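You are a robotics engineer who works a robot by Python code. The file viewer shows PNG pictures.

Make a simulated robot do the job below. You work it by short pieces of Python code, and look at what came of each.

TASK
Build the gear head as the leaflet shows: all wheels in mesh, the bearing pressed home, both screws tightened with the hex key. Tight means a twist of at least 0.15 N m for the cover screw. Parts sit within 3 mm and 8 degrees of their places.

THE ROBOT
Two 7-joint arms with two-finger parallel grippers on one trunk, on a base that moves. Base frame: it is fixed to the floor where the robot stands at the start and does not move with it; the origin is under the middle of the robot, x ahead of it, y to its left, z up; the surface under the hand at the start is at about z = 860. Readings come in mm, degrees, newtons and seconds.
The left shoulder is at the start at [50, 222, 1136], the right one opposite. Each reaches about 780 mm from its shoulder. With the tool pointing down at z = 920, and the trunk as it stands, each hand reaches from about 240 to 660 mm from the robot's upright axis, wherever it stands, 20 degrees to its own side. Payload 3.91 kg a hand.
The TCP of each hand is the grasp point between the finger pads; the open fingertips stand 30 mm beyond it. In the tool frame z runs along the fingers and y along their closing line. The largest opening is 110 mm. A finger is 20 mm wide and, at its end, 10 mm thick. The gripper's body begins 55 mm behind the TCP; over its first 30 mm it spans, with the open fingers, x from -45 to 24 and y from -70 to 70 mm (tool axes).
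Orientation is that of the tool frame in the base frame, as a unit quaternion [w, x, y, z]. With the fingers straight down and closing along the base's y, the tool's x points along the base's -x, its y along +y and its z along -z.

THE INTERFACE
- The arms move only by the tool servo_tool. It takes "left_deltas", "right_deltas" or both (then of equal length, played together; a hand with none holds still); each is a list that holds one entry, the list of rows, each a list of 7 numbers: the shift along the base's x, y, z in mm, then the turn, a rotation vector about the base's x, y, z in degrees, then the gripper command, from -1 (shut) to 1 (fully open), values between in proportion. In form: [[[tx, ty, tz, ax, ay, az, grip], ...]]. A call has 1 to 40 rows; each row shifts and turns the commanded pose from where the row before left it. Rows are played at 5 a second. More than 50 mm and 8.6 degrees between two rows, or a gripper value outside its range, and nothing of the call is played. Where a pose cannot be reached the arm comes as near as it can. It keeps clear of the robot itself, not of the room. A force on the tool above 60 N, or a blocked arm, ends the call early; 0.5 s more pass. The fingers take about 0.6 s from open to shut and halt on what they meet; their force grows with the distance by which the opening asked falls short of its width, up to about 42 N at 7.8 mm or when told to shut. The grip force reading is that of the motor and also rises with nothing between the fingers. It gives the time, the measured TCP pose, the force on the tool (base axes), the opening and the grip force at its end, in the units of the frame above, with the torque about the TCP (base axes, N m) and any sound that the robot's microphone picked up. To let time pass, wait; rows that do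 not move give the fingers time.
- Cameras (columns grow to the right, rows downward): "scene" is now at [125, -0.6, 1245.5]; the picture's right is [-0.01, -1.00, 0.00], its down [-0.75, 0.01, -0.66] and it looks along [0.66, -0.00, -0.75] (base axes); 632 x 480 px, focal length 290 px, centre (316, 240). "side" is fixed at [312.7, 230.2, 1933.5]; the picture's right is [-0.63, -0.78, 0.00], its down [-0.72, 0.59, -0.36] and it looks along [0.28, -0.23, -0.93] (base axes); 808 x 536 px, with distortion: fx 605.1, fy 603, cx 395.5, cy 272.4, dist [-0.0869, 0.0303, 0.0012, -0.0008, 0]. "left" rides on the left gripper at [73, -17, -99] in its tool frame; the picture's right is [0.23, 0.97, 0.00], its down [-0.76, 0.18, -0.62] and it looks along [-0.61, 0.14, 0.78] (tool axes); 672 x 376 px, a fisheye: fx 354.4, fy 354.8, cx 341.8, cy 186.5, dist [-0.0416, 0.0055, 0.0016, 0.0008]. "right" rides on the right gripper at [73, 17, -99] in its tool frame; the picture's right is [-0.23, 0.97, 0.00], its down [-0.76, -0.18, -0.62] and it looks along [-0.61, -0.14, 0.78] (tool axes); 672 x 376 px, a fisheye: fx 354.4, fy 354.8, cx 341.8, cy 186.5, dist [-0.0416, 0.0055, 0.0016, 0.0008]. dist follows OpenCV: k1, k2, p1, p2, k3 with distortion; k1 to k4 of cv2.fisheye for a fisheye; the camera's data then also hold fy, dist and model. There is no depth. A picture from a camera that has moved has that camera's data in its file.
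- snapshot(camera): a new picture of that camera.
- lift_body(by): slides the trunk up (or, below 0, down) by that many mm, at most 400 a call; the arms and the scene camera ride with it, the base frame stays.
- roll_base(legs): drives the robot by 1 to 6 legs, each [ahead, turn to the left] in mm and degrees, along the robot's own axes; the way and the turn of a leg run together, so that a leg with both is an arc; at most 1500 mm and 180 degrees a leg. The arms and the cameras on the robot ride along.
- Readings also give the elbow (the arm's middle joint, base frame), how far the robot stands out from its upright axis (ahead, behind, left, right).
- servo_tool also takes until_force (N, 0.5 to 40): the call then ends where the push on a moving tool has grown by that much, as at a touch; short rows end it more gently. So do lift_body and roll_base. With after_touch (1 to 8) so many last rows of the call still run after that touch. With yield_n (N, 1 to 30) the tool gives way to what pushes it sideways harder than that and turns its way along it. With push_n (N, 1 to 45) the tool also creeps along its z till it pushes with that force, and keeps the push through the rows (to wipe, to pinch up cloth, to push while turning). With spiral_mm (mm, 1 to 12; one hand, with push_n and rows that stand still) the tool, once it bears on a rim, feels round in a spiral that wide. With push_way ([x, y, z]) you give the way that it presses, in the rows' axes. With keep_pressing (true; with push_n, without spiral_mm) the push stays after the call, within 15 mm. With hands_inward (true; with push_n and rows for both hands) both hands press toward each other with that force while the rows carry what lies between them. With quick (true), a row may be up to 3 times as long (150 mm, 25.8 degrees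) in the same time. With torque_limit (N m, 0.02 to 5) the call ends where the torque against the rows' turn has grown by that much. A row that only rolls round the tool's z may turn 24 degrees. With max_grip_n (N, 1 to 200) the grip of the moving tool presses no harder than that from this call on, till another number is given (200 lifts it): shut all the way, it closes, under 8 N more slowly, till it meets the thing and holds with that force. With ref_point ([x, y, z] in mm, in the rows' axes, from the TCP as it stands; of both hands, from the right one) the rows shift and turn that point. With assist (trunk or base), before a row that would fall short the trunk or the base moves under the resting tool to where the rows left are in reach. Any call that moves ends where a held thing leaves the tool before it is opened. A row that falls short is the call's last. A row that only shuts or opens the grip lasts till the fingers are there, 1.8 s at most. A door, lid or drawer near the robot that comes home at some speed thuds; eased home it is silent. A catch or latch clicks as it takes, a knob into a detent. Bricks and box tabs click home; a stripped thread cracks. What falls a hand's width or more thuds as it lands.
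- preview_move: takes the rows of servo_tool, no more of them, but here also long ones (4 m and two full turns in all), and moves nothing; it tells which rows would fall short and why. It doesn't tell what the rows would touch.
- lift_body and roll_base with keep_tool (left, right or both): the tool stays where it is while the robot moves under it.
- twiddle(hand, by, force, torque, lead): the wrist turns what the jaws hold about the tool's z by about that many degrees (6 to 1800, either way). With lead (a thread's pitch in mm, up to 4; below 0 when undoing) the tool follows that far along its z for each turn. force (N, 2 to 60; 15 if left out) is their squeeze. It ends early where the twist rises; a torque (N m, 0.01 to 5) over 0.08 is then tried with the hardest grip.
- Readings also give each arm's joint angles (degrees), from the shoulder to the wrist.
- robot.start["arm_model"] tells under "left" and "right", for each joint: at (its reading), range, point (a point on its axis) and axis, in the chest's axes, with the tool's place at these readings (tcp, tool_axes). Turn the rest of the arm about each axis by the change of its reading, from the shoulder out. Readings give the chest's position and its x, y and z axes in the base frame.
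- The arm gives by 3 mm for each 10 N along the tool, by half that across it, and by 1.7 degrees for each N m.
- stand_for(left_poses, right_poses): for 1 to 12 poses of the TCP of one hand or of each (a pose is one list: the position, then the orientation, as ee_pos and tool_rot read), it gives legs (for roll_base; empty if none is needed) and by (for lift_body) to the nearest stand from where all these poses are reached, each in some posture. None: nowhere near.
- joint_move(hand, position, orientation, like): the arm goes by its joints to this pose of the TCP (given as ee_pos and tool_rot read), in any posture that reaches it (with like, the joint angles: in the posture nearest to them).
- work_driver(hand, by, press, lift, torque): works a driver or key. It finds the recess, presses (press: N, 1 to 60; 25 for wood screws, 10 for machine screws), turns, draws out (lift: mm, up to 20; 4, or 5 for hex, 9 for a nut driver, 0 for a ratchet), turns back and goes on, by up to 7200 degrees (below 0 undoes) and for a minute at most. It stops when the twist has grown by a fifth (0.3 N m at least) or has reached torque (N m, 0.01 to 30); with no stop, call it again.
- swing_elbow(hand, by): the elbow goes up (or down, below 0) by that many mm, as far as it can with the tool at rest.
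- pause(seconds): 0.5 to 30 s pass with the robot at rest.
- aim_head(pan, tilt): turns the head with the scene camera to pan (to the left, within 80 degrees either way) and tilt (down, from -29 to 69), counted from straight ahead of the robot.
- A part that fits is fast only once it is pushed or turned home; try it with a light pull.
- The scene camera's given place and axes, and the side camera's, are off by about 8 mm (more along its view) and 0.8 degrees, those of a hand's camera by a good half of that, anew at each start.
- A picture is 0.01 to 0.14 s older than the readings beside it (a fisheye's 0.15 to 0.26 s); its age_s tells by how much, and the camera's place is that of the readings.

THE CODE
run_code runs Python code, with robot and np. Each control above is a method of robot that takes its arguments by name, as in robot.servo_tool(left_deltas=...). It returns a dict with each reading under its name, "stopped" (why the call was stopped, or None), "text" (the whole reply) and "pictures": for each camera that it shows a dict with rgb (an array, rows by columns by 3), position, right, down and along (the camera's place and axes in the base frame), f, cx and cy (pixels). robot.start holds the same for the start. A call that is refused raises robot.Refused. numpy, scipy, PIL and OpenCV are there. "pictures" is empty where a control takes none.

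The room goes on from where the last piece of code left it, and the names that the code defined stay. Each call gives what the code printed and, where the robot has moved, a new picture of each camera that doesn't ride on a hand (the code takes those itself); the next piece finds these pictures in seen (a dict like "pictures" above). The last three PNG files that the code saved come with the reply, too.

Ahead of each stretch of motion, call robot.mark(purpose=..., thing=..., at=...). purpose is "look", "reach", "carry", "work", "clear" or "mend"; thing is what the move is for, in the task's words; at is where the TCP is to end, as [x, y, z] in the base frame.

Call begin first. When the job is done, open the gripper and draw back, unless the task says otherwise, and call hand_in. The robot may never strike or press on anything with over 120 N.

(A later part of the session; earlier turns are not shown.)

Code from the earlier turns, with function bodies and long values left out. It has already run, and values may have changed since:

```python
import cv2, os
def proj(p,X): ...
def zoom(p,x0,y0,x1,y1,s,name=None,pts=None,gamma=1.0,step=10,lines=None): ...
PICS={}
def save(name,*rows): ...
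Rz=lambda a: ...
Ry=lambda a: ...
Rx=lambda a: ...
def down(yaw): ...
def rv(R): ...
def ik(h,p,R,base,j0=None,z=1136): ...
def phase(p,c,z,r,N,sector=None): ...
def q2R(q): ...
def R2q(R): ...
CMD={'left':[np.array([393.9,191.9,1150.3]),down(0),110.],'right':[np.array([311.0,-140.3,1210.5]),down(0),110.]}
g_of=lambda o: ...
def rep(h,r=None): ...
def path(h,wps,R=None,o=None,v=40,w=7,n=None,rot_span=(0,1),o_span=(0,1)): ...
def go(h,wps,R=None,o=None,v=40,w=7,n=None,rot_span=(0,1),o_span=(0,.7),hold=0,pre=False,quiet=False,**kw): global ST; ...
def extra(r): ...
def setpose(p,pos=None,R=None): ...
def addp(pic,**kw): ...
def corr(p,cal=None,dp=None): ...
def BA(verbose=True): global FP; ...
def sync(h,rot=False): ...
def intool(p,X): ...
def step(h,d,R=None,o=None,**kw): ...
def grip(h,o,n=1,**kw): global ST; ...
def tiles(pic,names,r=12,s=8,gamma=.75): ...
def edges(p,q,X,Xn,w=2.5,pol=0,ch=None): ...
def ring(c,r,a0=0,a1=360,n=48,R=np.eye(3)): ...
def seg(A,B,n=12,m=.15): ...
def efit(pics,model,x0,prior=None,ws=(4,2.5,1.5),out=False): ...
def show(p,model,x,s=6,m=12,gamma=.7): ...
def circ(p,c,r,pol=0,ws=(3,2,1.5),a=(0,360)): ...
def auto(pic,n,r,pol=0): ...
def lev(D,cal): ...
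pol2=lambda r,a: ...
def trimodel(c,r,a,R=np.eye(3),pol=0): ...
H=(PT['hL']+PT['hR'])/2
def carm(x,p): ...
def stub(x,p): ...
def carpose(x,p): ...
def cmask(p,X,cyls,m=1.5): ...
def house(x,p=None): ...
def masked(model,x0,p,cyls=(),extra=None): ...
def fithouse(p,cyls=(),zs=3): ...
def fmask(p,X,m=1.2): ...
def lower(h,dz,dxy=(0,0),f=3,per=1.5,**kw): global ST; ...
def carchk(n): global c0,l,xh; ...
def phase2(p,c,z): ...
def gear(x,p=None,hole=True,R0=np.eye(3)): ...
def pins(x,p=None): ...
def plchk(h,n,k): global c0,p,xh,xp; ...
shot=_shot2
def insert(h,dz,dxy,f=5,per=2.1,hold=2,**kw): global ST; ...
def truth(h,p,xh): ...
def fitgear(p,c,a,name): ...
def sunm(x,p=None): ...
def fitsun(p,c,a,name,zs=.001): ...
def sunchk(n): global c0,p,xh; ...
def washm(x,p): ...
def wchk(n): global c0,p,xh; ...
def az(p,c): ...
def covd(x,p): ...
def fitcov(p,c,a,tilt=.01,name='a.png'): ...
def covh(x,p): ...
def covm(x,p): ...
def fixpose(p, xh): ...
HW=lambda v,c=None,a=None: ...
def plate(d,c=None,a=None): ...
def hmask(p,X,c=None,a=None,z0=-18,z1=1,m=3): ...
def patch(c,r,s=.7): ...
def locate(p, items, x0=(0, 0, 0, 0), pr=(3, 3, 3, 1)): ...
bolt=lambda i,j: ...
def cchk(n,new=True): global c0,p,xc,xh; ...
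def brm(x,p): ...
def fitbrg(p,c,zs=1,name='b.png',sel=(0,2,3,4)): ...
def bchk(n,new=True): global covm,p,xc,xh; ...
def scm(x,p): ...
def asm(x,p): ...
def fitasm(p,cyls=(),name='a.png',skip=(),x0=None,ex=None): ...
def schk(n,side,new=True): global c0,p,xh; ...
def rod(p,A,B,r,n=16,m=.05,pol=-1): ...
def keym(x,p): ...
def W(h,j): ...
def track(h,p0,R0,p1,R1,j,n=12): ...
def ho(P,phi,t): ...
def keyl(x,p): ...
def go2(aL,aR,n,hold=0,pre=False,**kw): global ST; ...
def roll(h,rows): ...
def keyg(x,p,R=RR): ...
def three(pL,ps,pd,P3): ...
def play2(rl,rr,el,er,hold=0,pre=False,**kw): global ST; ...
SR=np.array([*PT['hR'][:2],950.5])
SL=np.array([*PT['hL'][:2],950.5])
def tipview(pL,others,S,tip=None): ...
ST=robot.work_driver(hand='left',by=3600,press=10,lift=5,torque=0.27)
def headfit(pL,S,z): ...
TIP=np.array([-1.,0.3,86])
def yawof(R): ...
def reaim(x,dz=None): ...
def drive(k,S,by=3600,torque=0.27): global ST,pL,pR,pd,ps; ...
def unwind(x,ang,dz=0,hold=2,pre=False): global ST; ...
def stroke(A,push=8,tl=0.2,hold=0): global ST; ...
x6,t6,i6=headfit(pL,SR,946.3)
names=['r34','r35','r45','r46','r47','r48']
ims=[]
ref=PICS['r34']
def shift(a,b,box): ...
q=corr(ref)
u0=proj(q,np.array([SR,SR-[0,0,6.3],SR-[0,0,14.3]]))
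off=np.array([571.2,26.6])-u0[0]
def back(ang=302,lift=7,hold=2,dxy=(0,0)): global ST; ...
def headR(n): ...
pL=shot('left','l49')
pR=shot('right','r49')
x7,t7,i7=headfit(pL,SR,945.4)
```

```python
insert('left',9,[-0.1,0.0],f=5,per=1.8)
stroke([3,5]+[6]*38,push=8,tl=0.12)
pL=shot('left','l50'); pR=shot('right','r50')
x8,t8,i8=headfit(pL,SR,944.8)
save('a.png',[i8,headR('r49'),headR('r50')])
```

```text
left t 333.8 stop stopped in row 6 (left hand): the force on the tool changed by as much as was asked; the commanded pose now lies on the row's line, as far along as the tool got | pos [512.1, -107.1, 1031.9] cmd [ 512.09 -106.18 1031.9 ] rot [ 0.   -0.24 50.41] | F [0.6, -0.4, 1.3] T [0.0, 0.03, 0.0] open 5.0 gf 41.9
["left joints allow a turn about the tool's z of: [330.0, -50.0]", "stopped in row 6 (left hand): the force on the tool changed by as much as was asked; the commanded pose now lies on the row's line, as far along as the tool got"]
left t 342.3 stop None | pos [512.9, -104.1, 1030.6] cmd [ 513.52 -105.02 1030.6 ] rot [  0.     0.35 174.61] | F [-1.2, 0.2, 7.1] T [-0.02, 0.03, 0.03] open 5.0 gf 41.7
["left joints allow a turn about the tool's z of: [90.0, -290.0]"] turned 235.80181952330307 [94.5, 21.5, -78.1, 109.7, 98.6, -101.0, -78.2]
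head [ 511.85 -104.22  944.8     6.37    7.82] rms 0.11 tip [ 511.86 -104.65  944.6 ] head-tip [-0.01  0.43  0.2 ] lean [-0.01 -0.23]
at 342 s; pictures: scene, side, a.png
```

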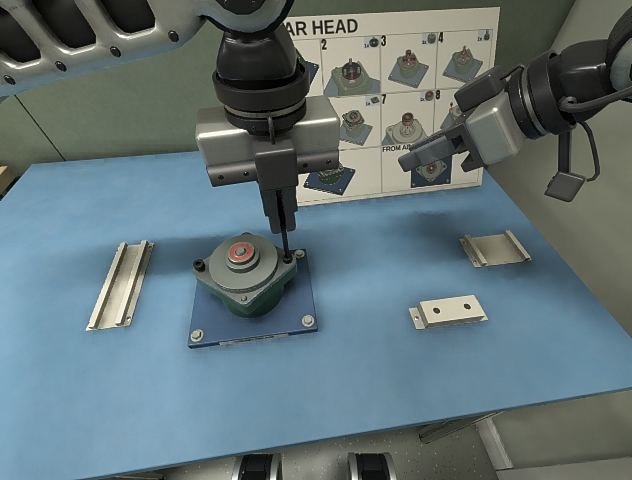

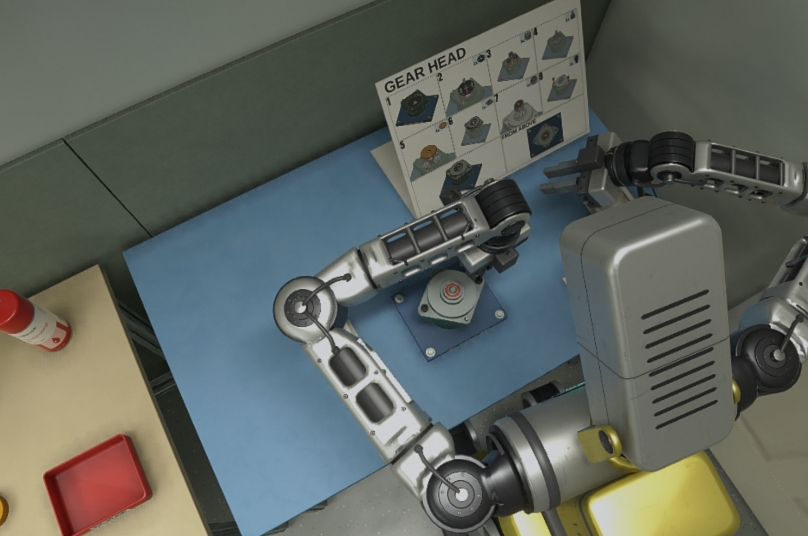

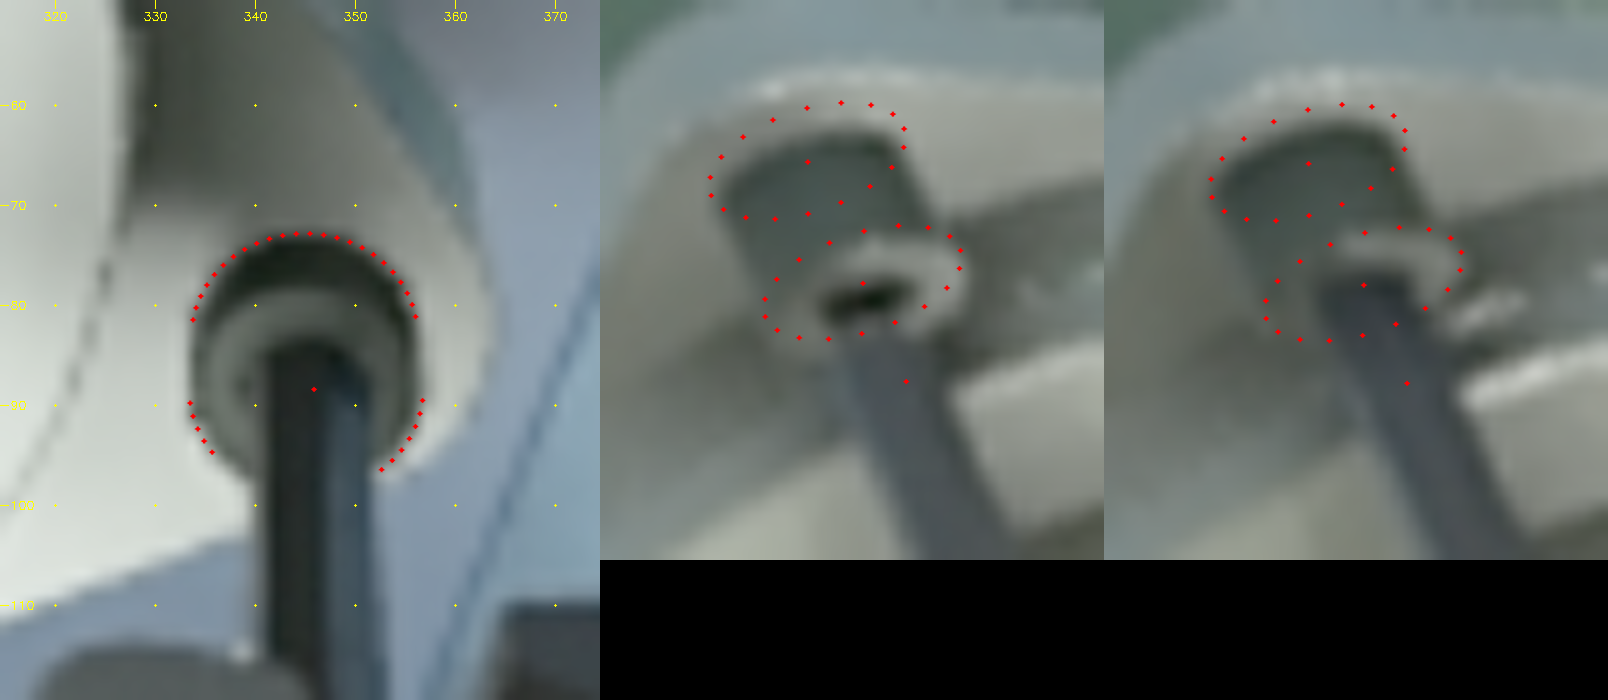

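```python
stroke([3]+[4]*18,push=10,tl=0.15)
pL=shot('left','l51'); pR=shot('right','r51')
x8,t8,i8=headfit(pL,SR,944.4)
save('a.png',[i8,headR('r50'),headR('r51')])
```

```text
left t 346.5 stop stopped in row 18 (left hand): the torque grew by the amount asked; the commanded pose is now the measured one | pos [512.7, -106.8, 1025.5] cmd [ 513.1  -106.08 1025.5 ] rot [  0.4    0.4  108.23] | F [-1.5, 0.3, 0.1] T [0.02, 0.13, 0.03] open 5.0 gf 41.4
["left joints allow a turn about the tool's z of: [20.0, -320.0]", 'stopped in row 18 (left hand): the torque grew by the amount asked; the commanded pose is now the measured one'] turned 66.3813485904189 [90.7, 20.6, -74.9, 109.3, 96.3, -104.0, -144.2]
head [ 511.84 -105.93  944.4     6.39    7.74] rms 0.12 tip [ 511.38 -106.06  939.51] head-tip [0.46 0.13 4.89] lean [-0.48 -0.08]
at 346 s; pictures: scene, side, a.png
```

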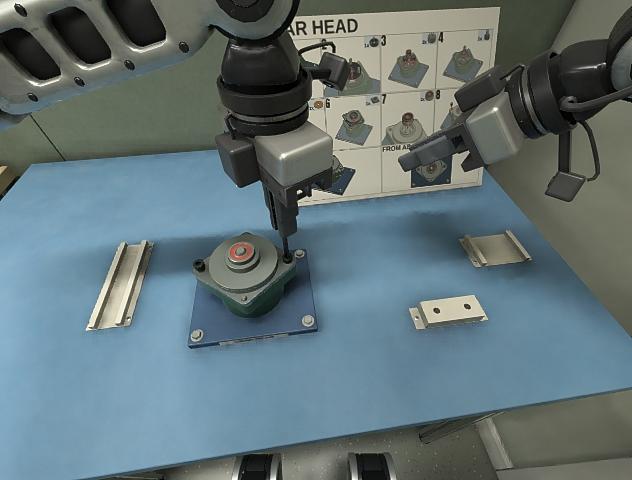

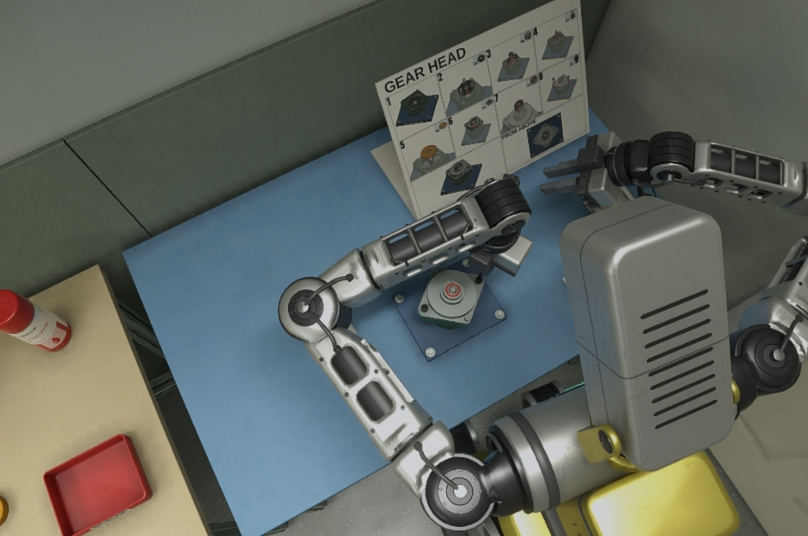

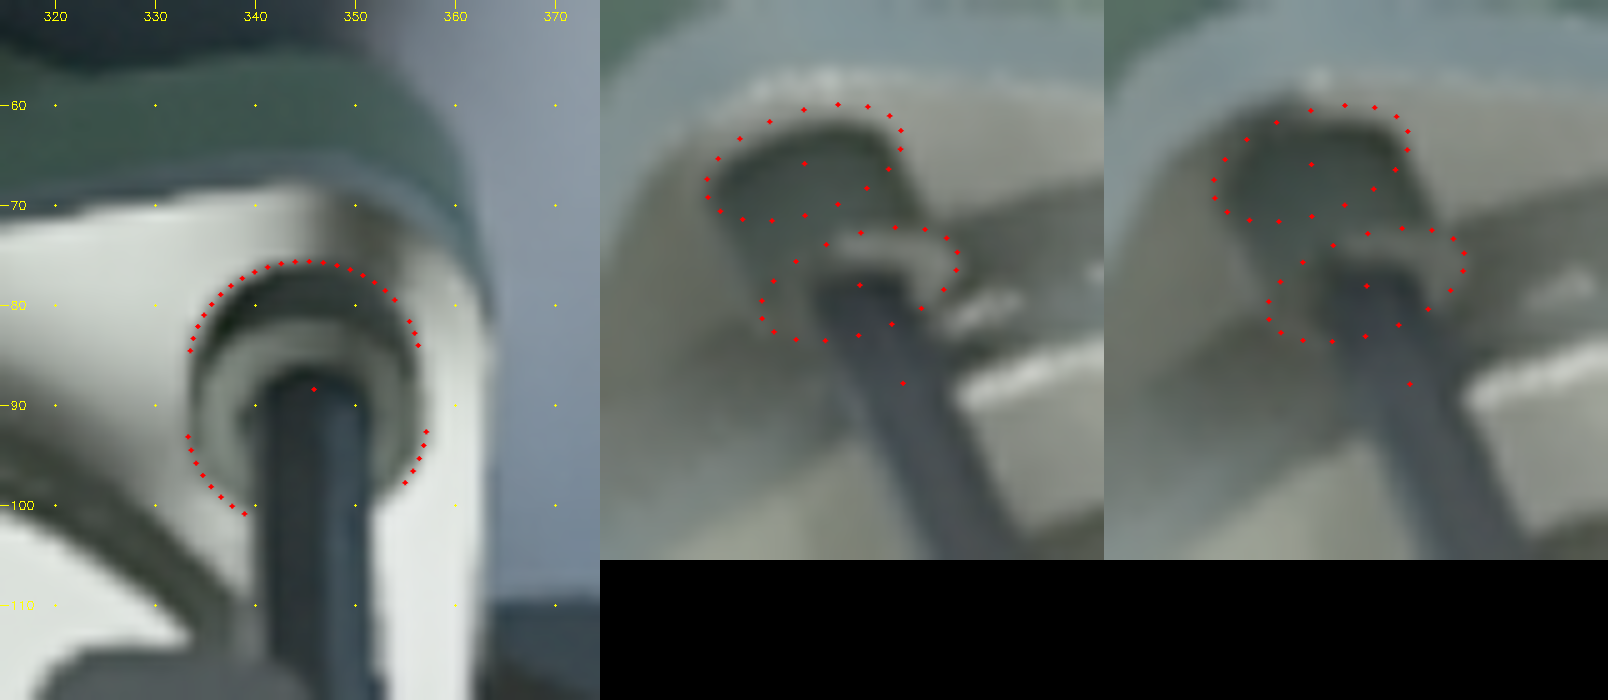

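```python
stroke([1.5]*11,push=6,tl=0.28,hold=2)
print([l for l in ST['text'].split('\n') if 'sound' in l or 'heard' in l])
pL=shot('left','l52'); pR=shot('right','r52')
x8,t8,i8=headfit(pL,SR,944.4)
save('a.png',[i8,headR('r51'),headR('r52')])
```

```text
left t 350.4 stop stopped in row 7 (left hand): the torque grew by the amount asked; the commanded pose is now the measured one | pos [512.4, -107.2, 1025.5] cmd [ 512.96 -106.16 1025.5 ] rot [ 0.52  0.39 99.33] | F [-0.6, -0.3, -0.5] T [0.0, 0.04, 0.11] open 5.3 gf 41.8
["left joints allow a turn about the tool's z of: [10.0, -330.0]", 'stopped in row 7 (left hand): the torque grew by the amount asked; the commanded pose is now the measured one'] turned 8.900002071163328 [90.3, 20.4, -74.4, 109.3, 96.1, -104.5, -153.1]
[]
head [ 511.77 -105.69  944.4     6.36    8.27] rms 0.17 tip [ 511.08 -106.21  939.51] head-tip [0.69 0.52 4.89] lean [-0.57  0.03]
at 350 s; pictures: scene, side, a.png
```

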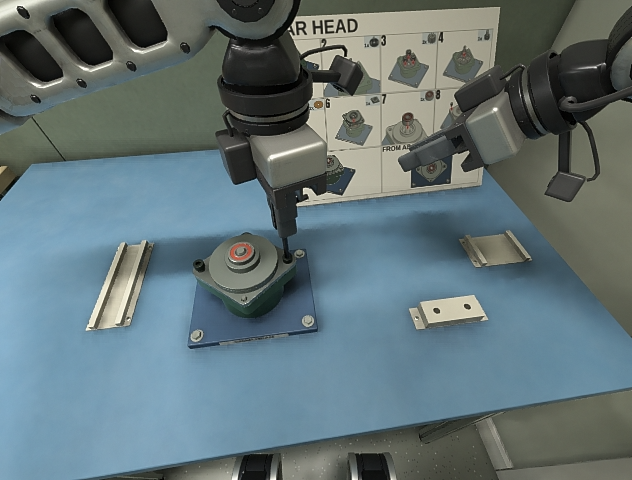

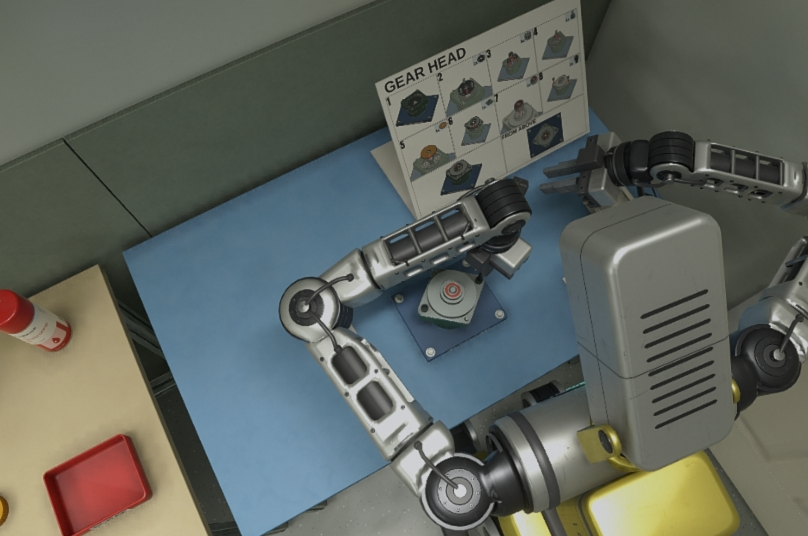

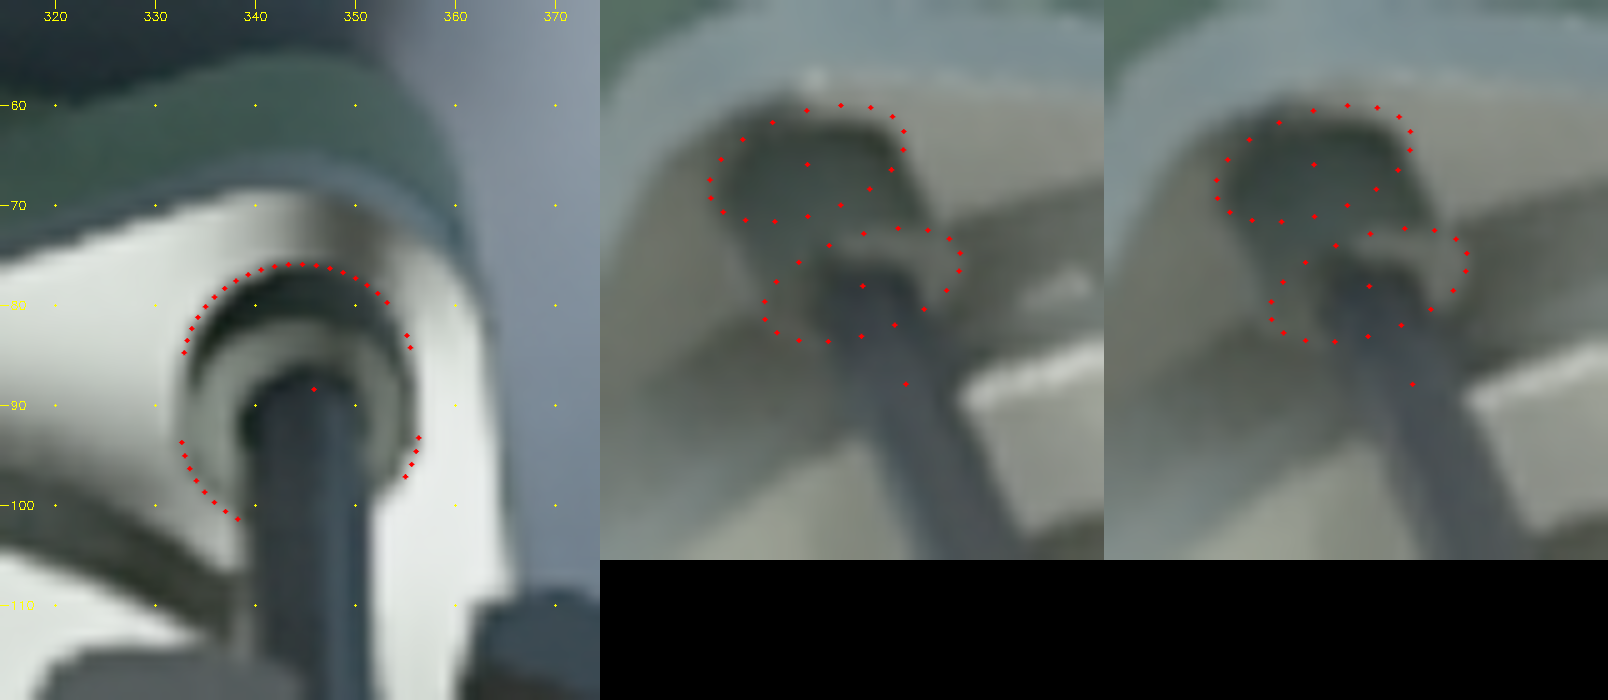

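```python
sync('left',True)
p0,R0,_=CMD['left']; y0=yawof(R0)-360; y1=60
tg=SL+[0.1,-0.5,6]-down(y1)@TIP
# ease the twist, draw straight out
rows=[[0,0,0,0,0,2.5,-1.],[0,0,4,0,0,0,-1.],[0,0,6,0,0,0,-1.]]
CMD['left']=[p0+[0,0,10],Rz(2.5)@R0,0]
n=20
r2,e2=path('left',[[p0[0],p0[1],1075],[tg[0],tg[1],1075],tg],n=n)
t=np.arange(n+1)/n; s=t*t*(3-2*t); Y=y0+2.5+(y1-y0-2.5)*s
Rs=[CMD['left'][1]]+[down(y) for y in Y[1:]]
for i in range(n): r2[i][3:6]=[float(v) for v in rv(Rs[i+1]@Rs[i].T)]
CMD['left']=[p0,R0,0]
rows+=r2+[[0,0,0,0,0,0,-1.]]*3
for a,A in roll('left',rows):
    tp=a+A@TIP; print(tp.round(),'r %.0f'%np.linalg.norm(tp[:2]-H[:2]),end='; ')
pv=robot.preview_move(left_deltas=[rows])['text']; print(pv)
if 'every row is in reach' in pv:
    robot.mark(purpose='carry',thing='hex key',at=[float(x) for x in tg])
    ST=robot.servo_tool(left_deltas=[rows],quick=True); CMD['left']=[tg,down(y1),0]; rep('left'); print(extra(ST),ST['left_joint angles'])
    pL=shot('left','l53'); pR=shot('right','r53'); ps=shot('scene','scene53'); pd=shot('side','side53')
    x9,t9,i9=headfit(pL,SL,950.5)
    ims=tipview(pL,[ps,pd],SL); save('a.png',[i9,ims[1],ims[2]]); save('b.png',[headR('r53')])
```

```text
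[ 511. -106.  940.] r 56; [ 511. -106.  944.] r 56; [ 511. -106.  950.] r 56; [ 512. -106.  951.] r 56; [ 512. -106.  954.] r 56; [ 512. -106.  959.] r 56; [ 511. -107.  966.] r 56; [ 512. -106.  974.] r 55; [ 513. -100.  981.] r 49; [514. -91. 985.] r 40; [517. -80. 987.] r 29; [519. -69. 989.] r 17; [521. -57. 989.] r 5; [524. -45. 989.] r 7; [526. -33. 988.] r 19; [528. -22. 987.] r 31; [530. -11. 985.] r 41; [531.  -2. 980.] r 50; [532.   2. 973.] r 54; [532.   2. 966.] r 54; [531.   2. 961.] r 54; [531.   2. 958.] r 54; [531.   2. 956.] r 54; [531.   2. 956.] r 54; [531.   2. 956.] r 54; [531.   2. 956.] r 54; every row is in reach
left t 355.6 stop None | pos [533.4, 3.6, 1040.5] cmd [ 531.03    1.12 1042.5 ] rot [ 0.    0.   59.84] | F [0.2, -0.2, 0.2] T [-0.01, 0.0, -0.02] open 5.3 gf 42.0
['left_mean force: [-0.25, -0.13, -0.54]', 'right_mean force: [0.44, -0.07, 0.13]', "left joints allow a turn about the tool's z of: [330.0, -40.0]"] [130.8, 40.8, -115.1, 122.3, 117.6, -78.0, 149.3]
head [532.47   3.21 950.5    6.32   8.45] rms 0.14 tip [533.64   4.62 954.5 ] head-tip [-1.17 -1.4  -4.  ] lean [0. 0.]
at 356 s; pictures: scene, side, a.png, b.png
```

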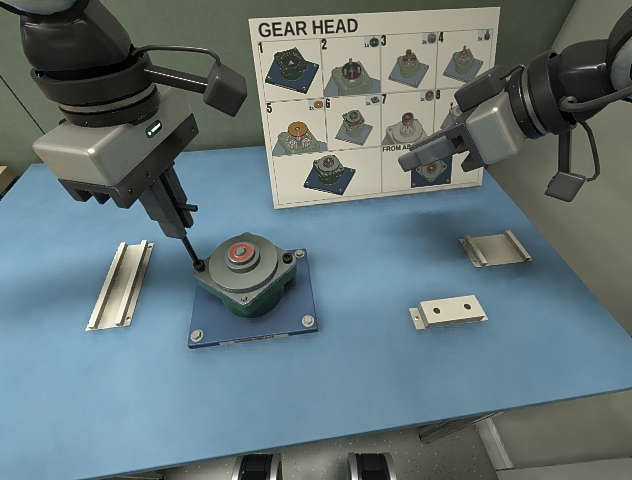

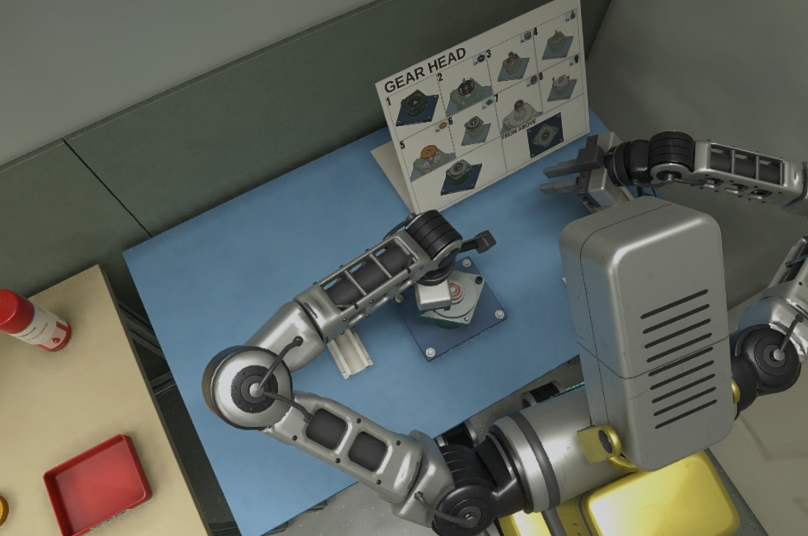

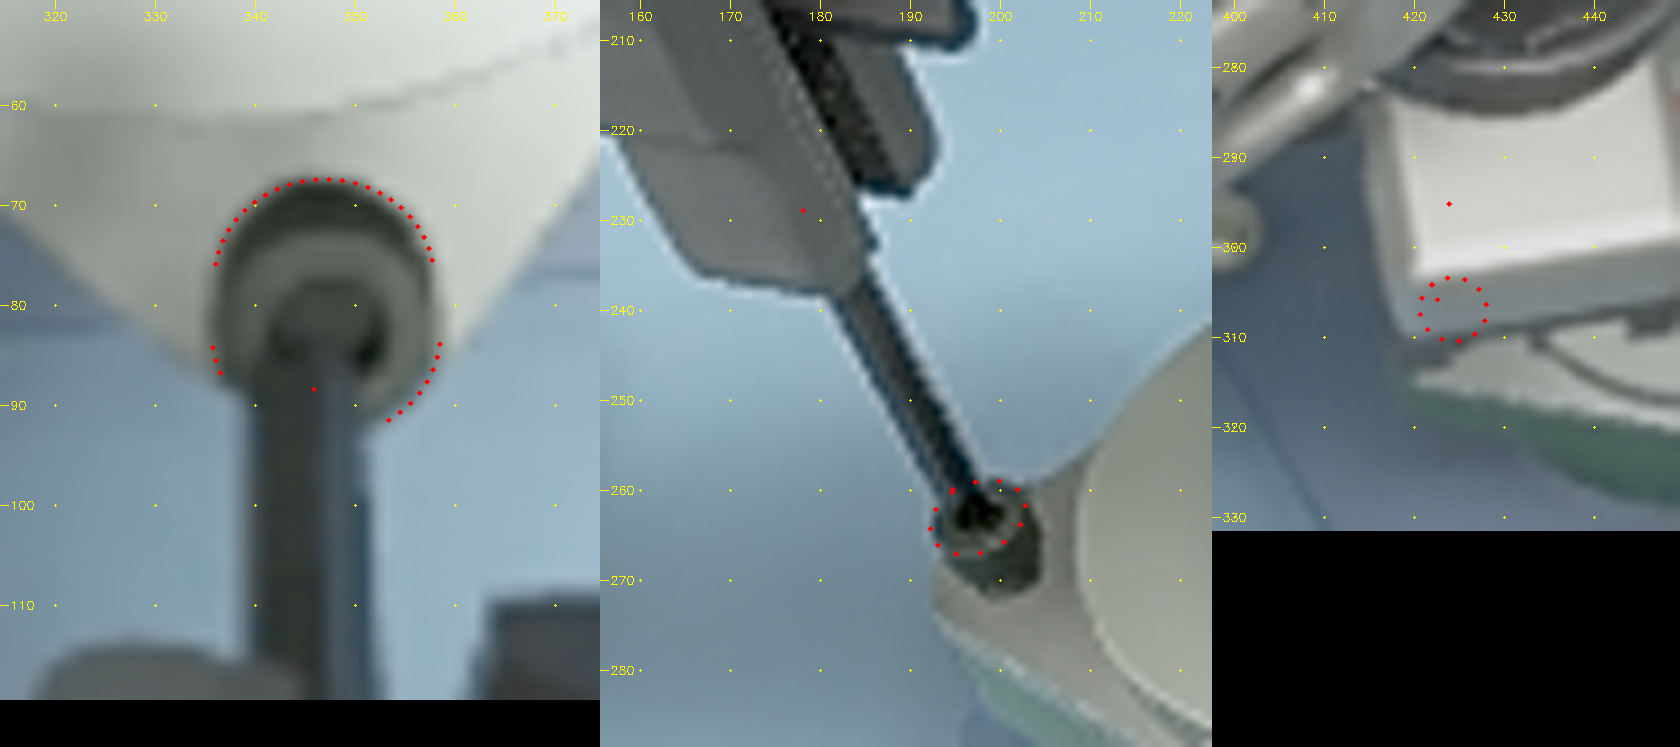

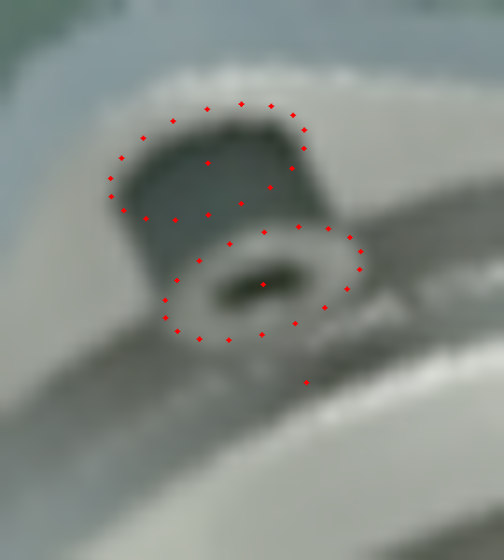

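```python
TIP=np.array([-1.,-0.3,86])
robot.mark(purpose='work',thing='screw',at=[float(SL[0]),float(SL[1]),1025.5])
insert('left',10,[-1.6,-1.0],f=5,per=1.8)
pL=shot('left','l54'); ps=shot('scene','scene54')
x9,t9,i9=headfit(pL,SL,950.5)
ims=tipview(pL,[ps],SL); save('a.png',[i9,ims[1]])
```

```text
left t 357.8 stop stopped in row 8 (left hand): the force on the tool changed by as much as was asked; the commanded pose now lies on the row's line, as far along as the tool got | pos [529.7, -0.1, 1036.5] cmd [ 529.43    0.12 1036.5 ] rot [ 0.    0.   59.84] | F [-0.4, -0.4, 0.2] T [0.02, -0.04, 0.0] open 5.3 gf 41.9
["left joints allow a turn about the tool's z of: [330.0, -40.0]", "stopped in row 8 (left hand): the force on the tool changed by as much as was asked; the commanded pose now lies on the row's line, as far along as the tool got"]
head [531.71   2.8  950.5    6.38   8.36] rms 0.22 tip [530.46   0.61 950.5 ] head-tip [1.24 2.19 0.  ] lean [0. 0.]
at 358 s; pictures: scene, side, a.png
```

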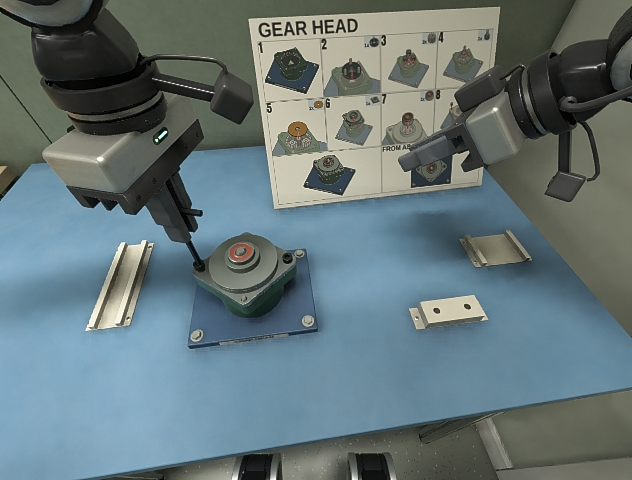

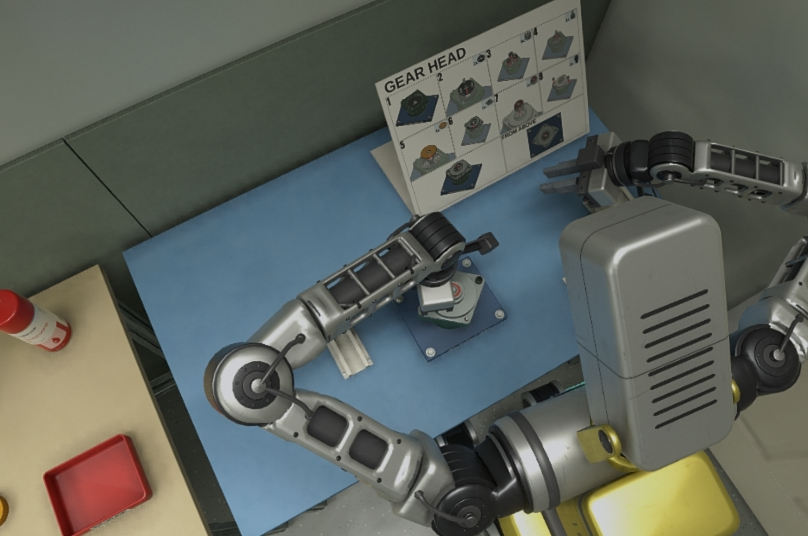

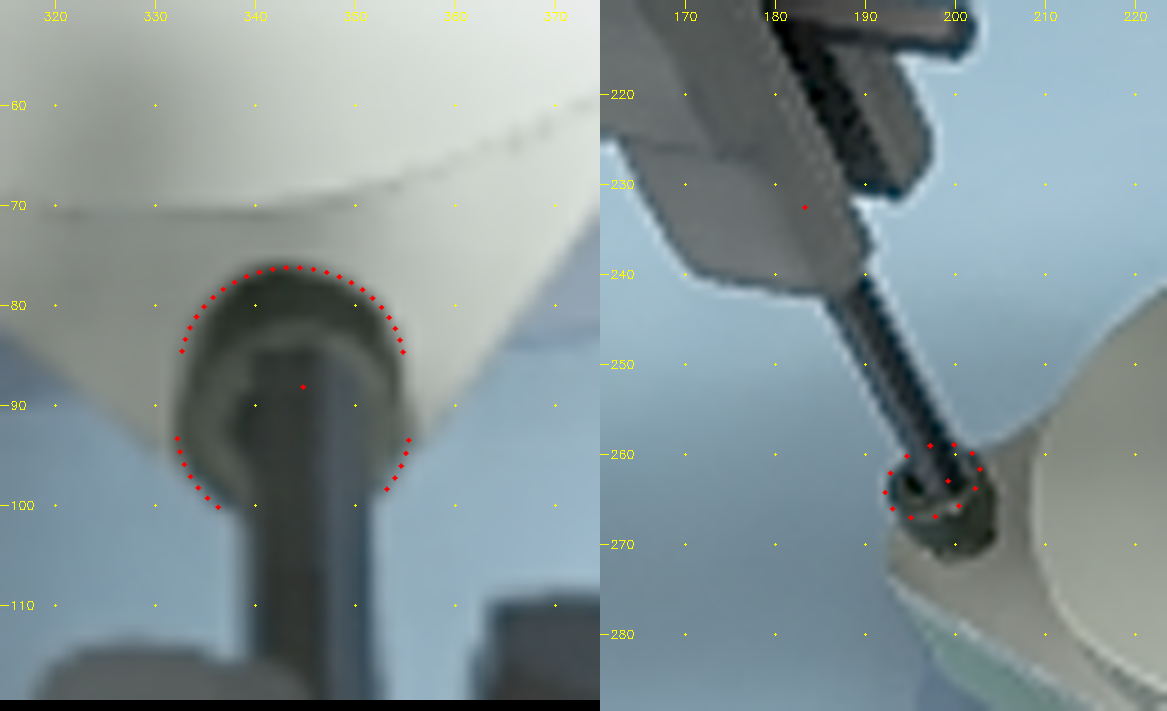

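```python
rows=[[0,0,1.5,0,0,0,-1.],[1.2,1.9,0,0,0,0,-1.],[0,0,0,0,0,0,-1.]]+[[0,0,-1.6,0,0,0,-1.]]*5+[[0,0,0,0,0,0,-1.]]*2
ST=robot.servo_tool(left_deltas=[rows],until_force=5); CMD['left'][0]=CMD['left'][0]+[1.2,1.9,0]; CMD['left'][0][2]=ST['left_ee_pos'][2]; rep('left')
pL=shot('left','l55'); ps=shot('scene','scene55')
x9,t9,i9=headfit(pL,SL,950.5)
ims=tipview(pL,[ps],SL); save('a.png',[i9,ims[1]])
```

```text
left t 359.7 stop stopped in row 7 (left hand): the force on the tool changed by as much as was asked; the commanded pose now lies on the row's line, as far along as the tool got | pos [531.1, 1.7, 1036.0] cmd [ 530.63    2.02 1036.  ] rot [ 0.    0.   59.84] | F [0.7, 0.7, -0.6] T [-0.01, 0.0, 0.01] open 5.4 gf 42.1
head [531.54   2.35 950.5    6.23   9.37] rms 0.15 tip [531.86   2.41 950.  ] head-tip [-0.33 -0.07  0.5 ] lean [0. 0.]
at 360 s; pictures: scene, side, a.png
```

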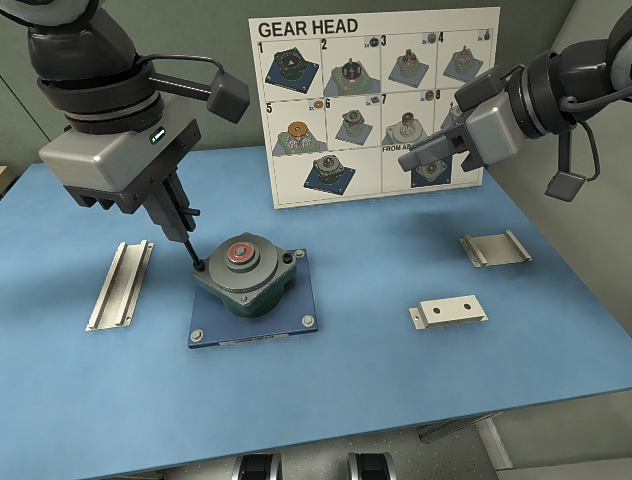

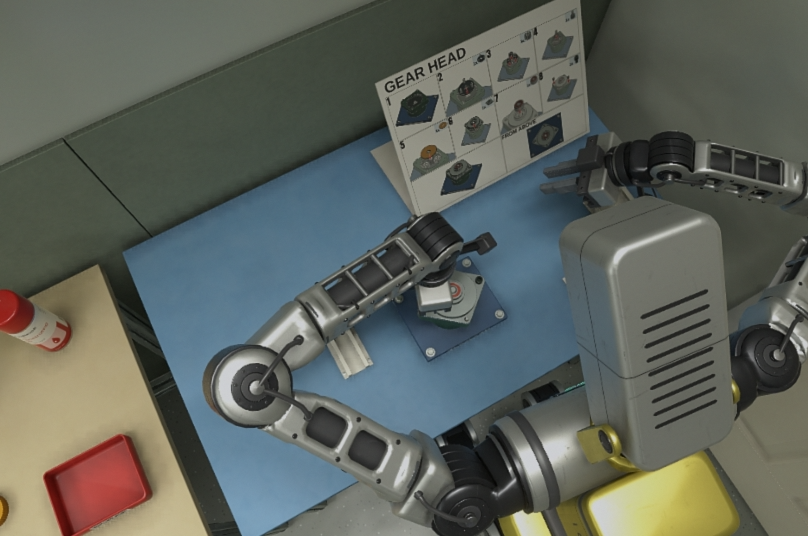

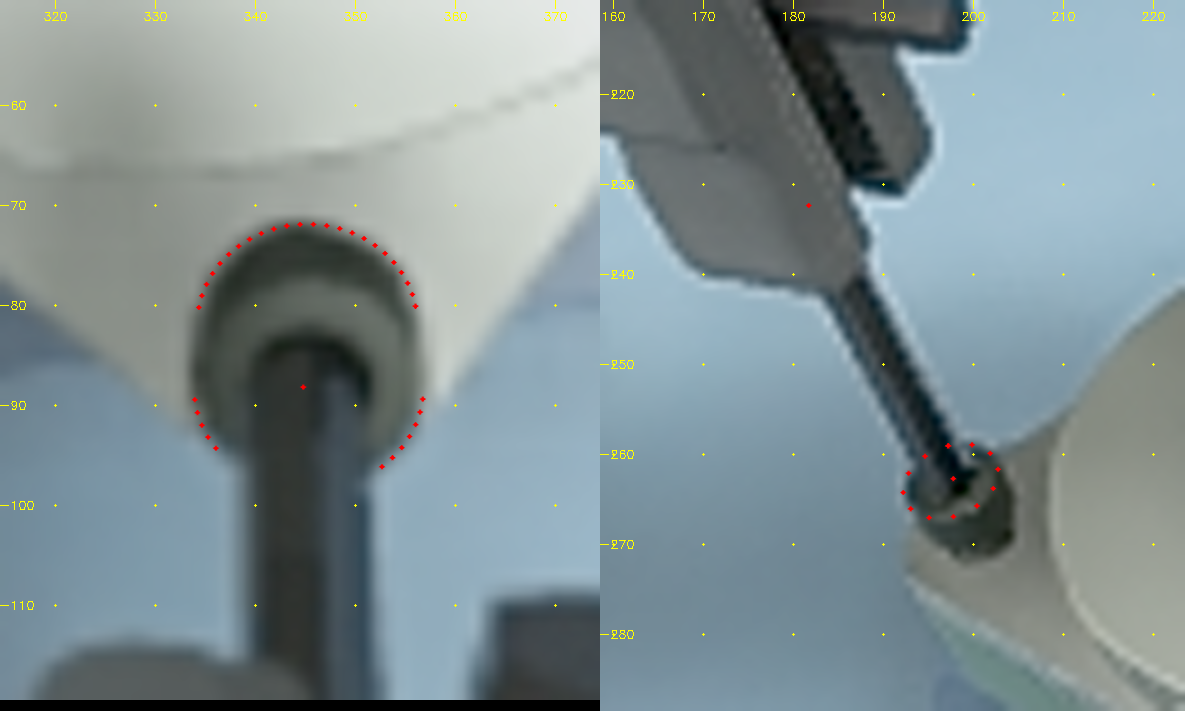

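```python
stroke([3,6,8,8,8,8,8,8,14]+[23]*10+[14,5],push=5,tl=0.15)
pL=shot('left','l56'); ps=shot('scene','scene56')
x9,t9,i9=headfit(pL,SL,949.4)
ims=tipview(pL,[ps],SL); save('a.png',[i9,ims[1]])
```

```text
left t 364.5 stop None | pos [530.6, 0.3, 1030.7] cmd [ 531.26    1.69 1030.7 ] rot [ 0.13  0.26 99.73] | F [-0.5, 0.1, 1.7] T [0.0, 0.02, 0.04] open 5.4 gf 41.6
["left joints allow a turn about the tool's z of: [10.0, -340.0]"] turned 320.1158145787266 [93.9, 43.4, -75.8, 122.9, 102.0, -102.3, -161.3]
head [530.14   1.64 949.4    6.35   8.98] rms 0.17 tip [530.37   1.18 944.7 ] head-tip [-0.23  0.46  4.7 ] lean [-0.24 -0.1 ]
at 365 s; pictures: scene, side, a.png
```

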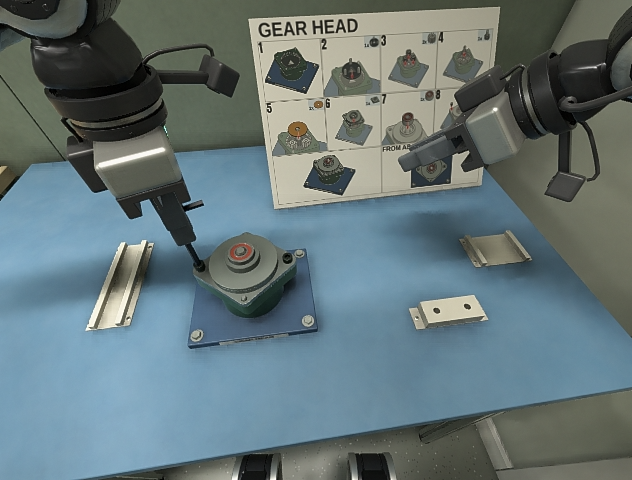

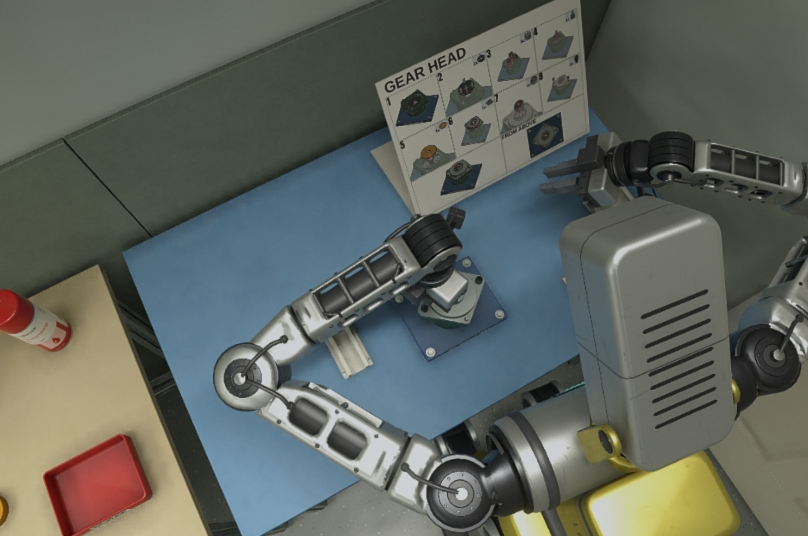

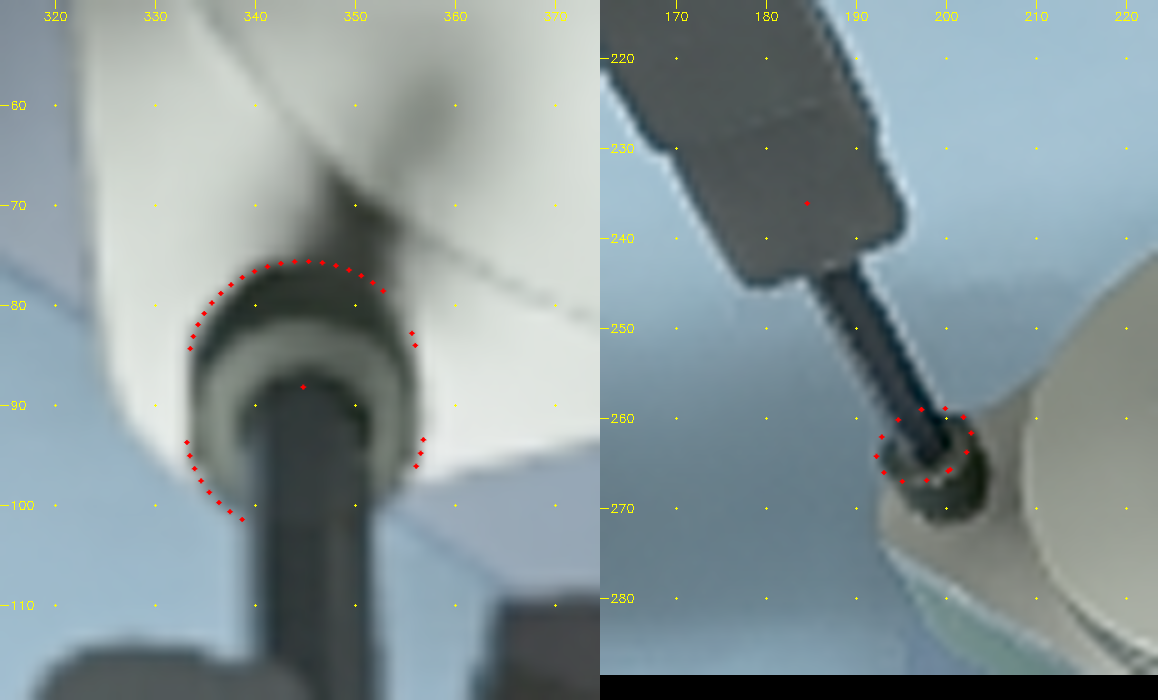

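```python
def cycle(k,zh,A,ang=303,lift=9,push=5,tl=0.15):
    global pL
    back(ang=ang,lift=lift,hold=1)
    insert('left',lift+.5,[0,0],f=5,per=2.3,hold=2)
    pL=shot('left','l%da'%k); x,t,i1=headfit(pL,SL,zh)
    if np.linalg.norm((x[:3]-t)[:2])>1.3:
        print('off centre'); save('a.png',[i1]); return False
    stroke(A,push=push,tl=tl)
    pL=shot('left','l%db'%k); ps=shot('scene','scene%d'%k); x,t,i2=headfit(pL,SL,zh-sum(A)/360*1.25)
    save('a.png',[i1,i2,tipview(pL,[ps],SL)[1]]); return not ST['stopped']
FAST=[5,10,16]+[23]*11+[14,5]
print(sum(FAST)); ok=cycle(57,949.45,FAST)
```

```text
303
left t 368.5 stop None | pos [531.5, 3.0, 1037.6] cmd [ 530.45    2.27 1039.7 ] rot [ 0.12  0.   42.82] | F [0.2, -0.1, -0.6] T [0.04, -0.01, 0.01] open 5.4 gf 42.4
["left joints allow a turn about the tool's z of: [310.0, -60.0]"] [116.6, 43.8, -99.5, 122.5, 111.1, -87.7, 137.3]
left t 370.1 stop stopped in row 6 (left hand): the force on the tool changed by as much as was asked; the commanded pose now lies on the row's line, as far along as the tool got | pos [531.8, 0.6, 1034.1] cmd [ 530.45    2.27 1034.1 ] rot [ 0.12  0.   42.56] | F [-0.1, 0.2, 0.5] T [0.0, -0.02, -0.03] open 5.4 gf 41.6
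["left joints allow a turn about the tool's z of: [310.0, -60.0]", "stopped in row 6 (left hand): the force on the tool changed by as much as was asked; the commanded pose now lies on the row's line, as far along as the tool got"]
head [530.99   1.55 949.45   6.28   8.2 ] rms 0.12 tip [532.68   1.22 948.1 ] head-tip [-1.69  0.33  1.35] lean [-0.04  0.11]
off centre
at 370 s; pictures: scene, side, a.png
```

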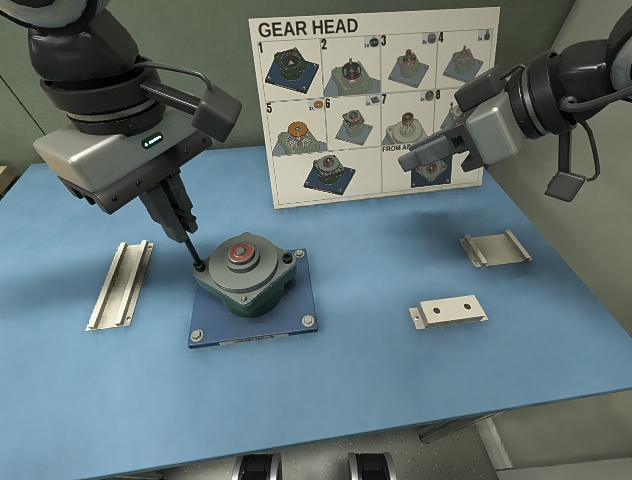

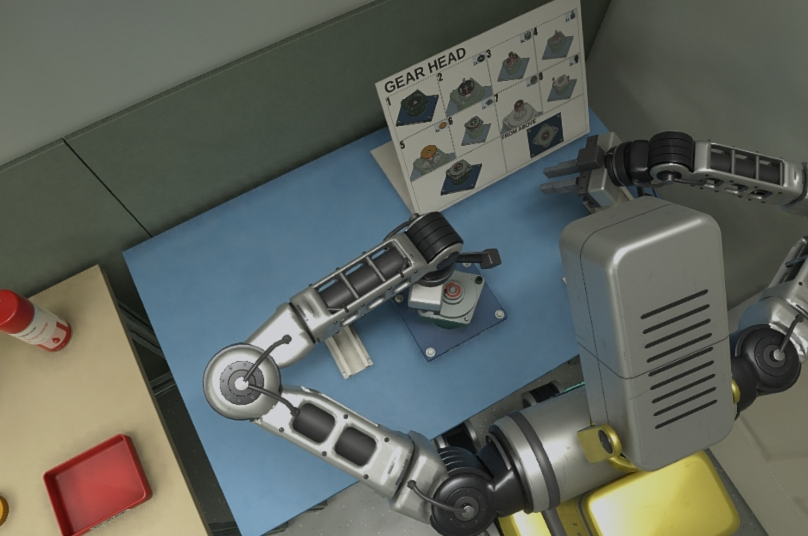

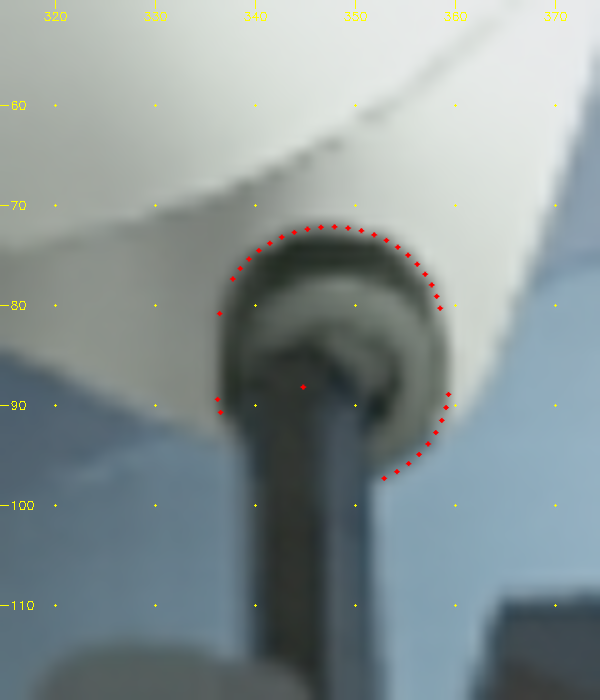

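```python
def stroke(A,push=8,tl=0.2,hold=0,dxy=None):
    global ST
    R0=CMD['left'][1]; rp=R0@TIP; y0=yawof(q2R(ST['left_tool_rot']))
    rows=[[0,0,0,0,0,-float(a),-1.] for a in A]+[[0,0,0,0,0,0,-1.]]*hold
    if dxy is not None:
        rows=[[float(dxy[0]),float(dxy[1]),0,0,0,0,-1.],[0,0,0,0,0,0,-1.]]+rows; CMD['left'][0]=CMD['left'][0]+[dxy[0],dxy[1],0]
    ST=robot.servo_tool(left_deltas=[rows],push_n=push,torque_limit=tl,ref_point=[float(v) for v in rp])
    R1=Rz(-sum(A))@R0
    CMD['left'][0]=CMD['left'][0]+rp-R1@TIP
    CMD['left'][1]=R1; CMD['left'][0][2]=ST['left_ee_pos'][2]
    if ST['stopped']: sync('left',True)
    rep('left'); print(extra(ST),'turned',(y0-yawof(q2R(ST['left_tool_rot']))+5)%360-5,ST['left_joint angles'])
stroke(FAST,push=5,tl=0.15,dxy=[-1.2,0.5])
pL=shot('left','l57b'); ps=shot('scene','scene57'); x,t,i2=headfit(pL,SL,948.3)
save('a.png',[i2,tipview(pL,[ps],SL)[1]])
```

```text
left t 374.4 stop None | pos [531.8, 1.7, 1033.5] cmd [ 530.06    2.19 1033.5 ] rot [-0.52  0.26 99.65] | F [-0.6, -0.6, 4.4] T [-0.08, 0.02, 0.0] open 5.4 gf 41.8
["left joints allow a turn about the tool's z of: [10.0, -340.0]"] turned 302.905664937446 [88.5, 42.3, -68.9, 123.2, 100.1, -106.9, -160.3]
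head [532.14   2.16 948.3    6.33   8.11] rms 0.16 tip [532.23   2.03 947.5 ] head-tip [-0.09  0.13  0.8 ] lean [ 0.2  -0.47]
at 374 s; pictures: scene, side, a.png
```

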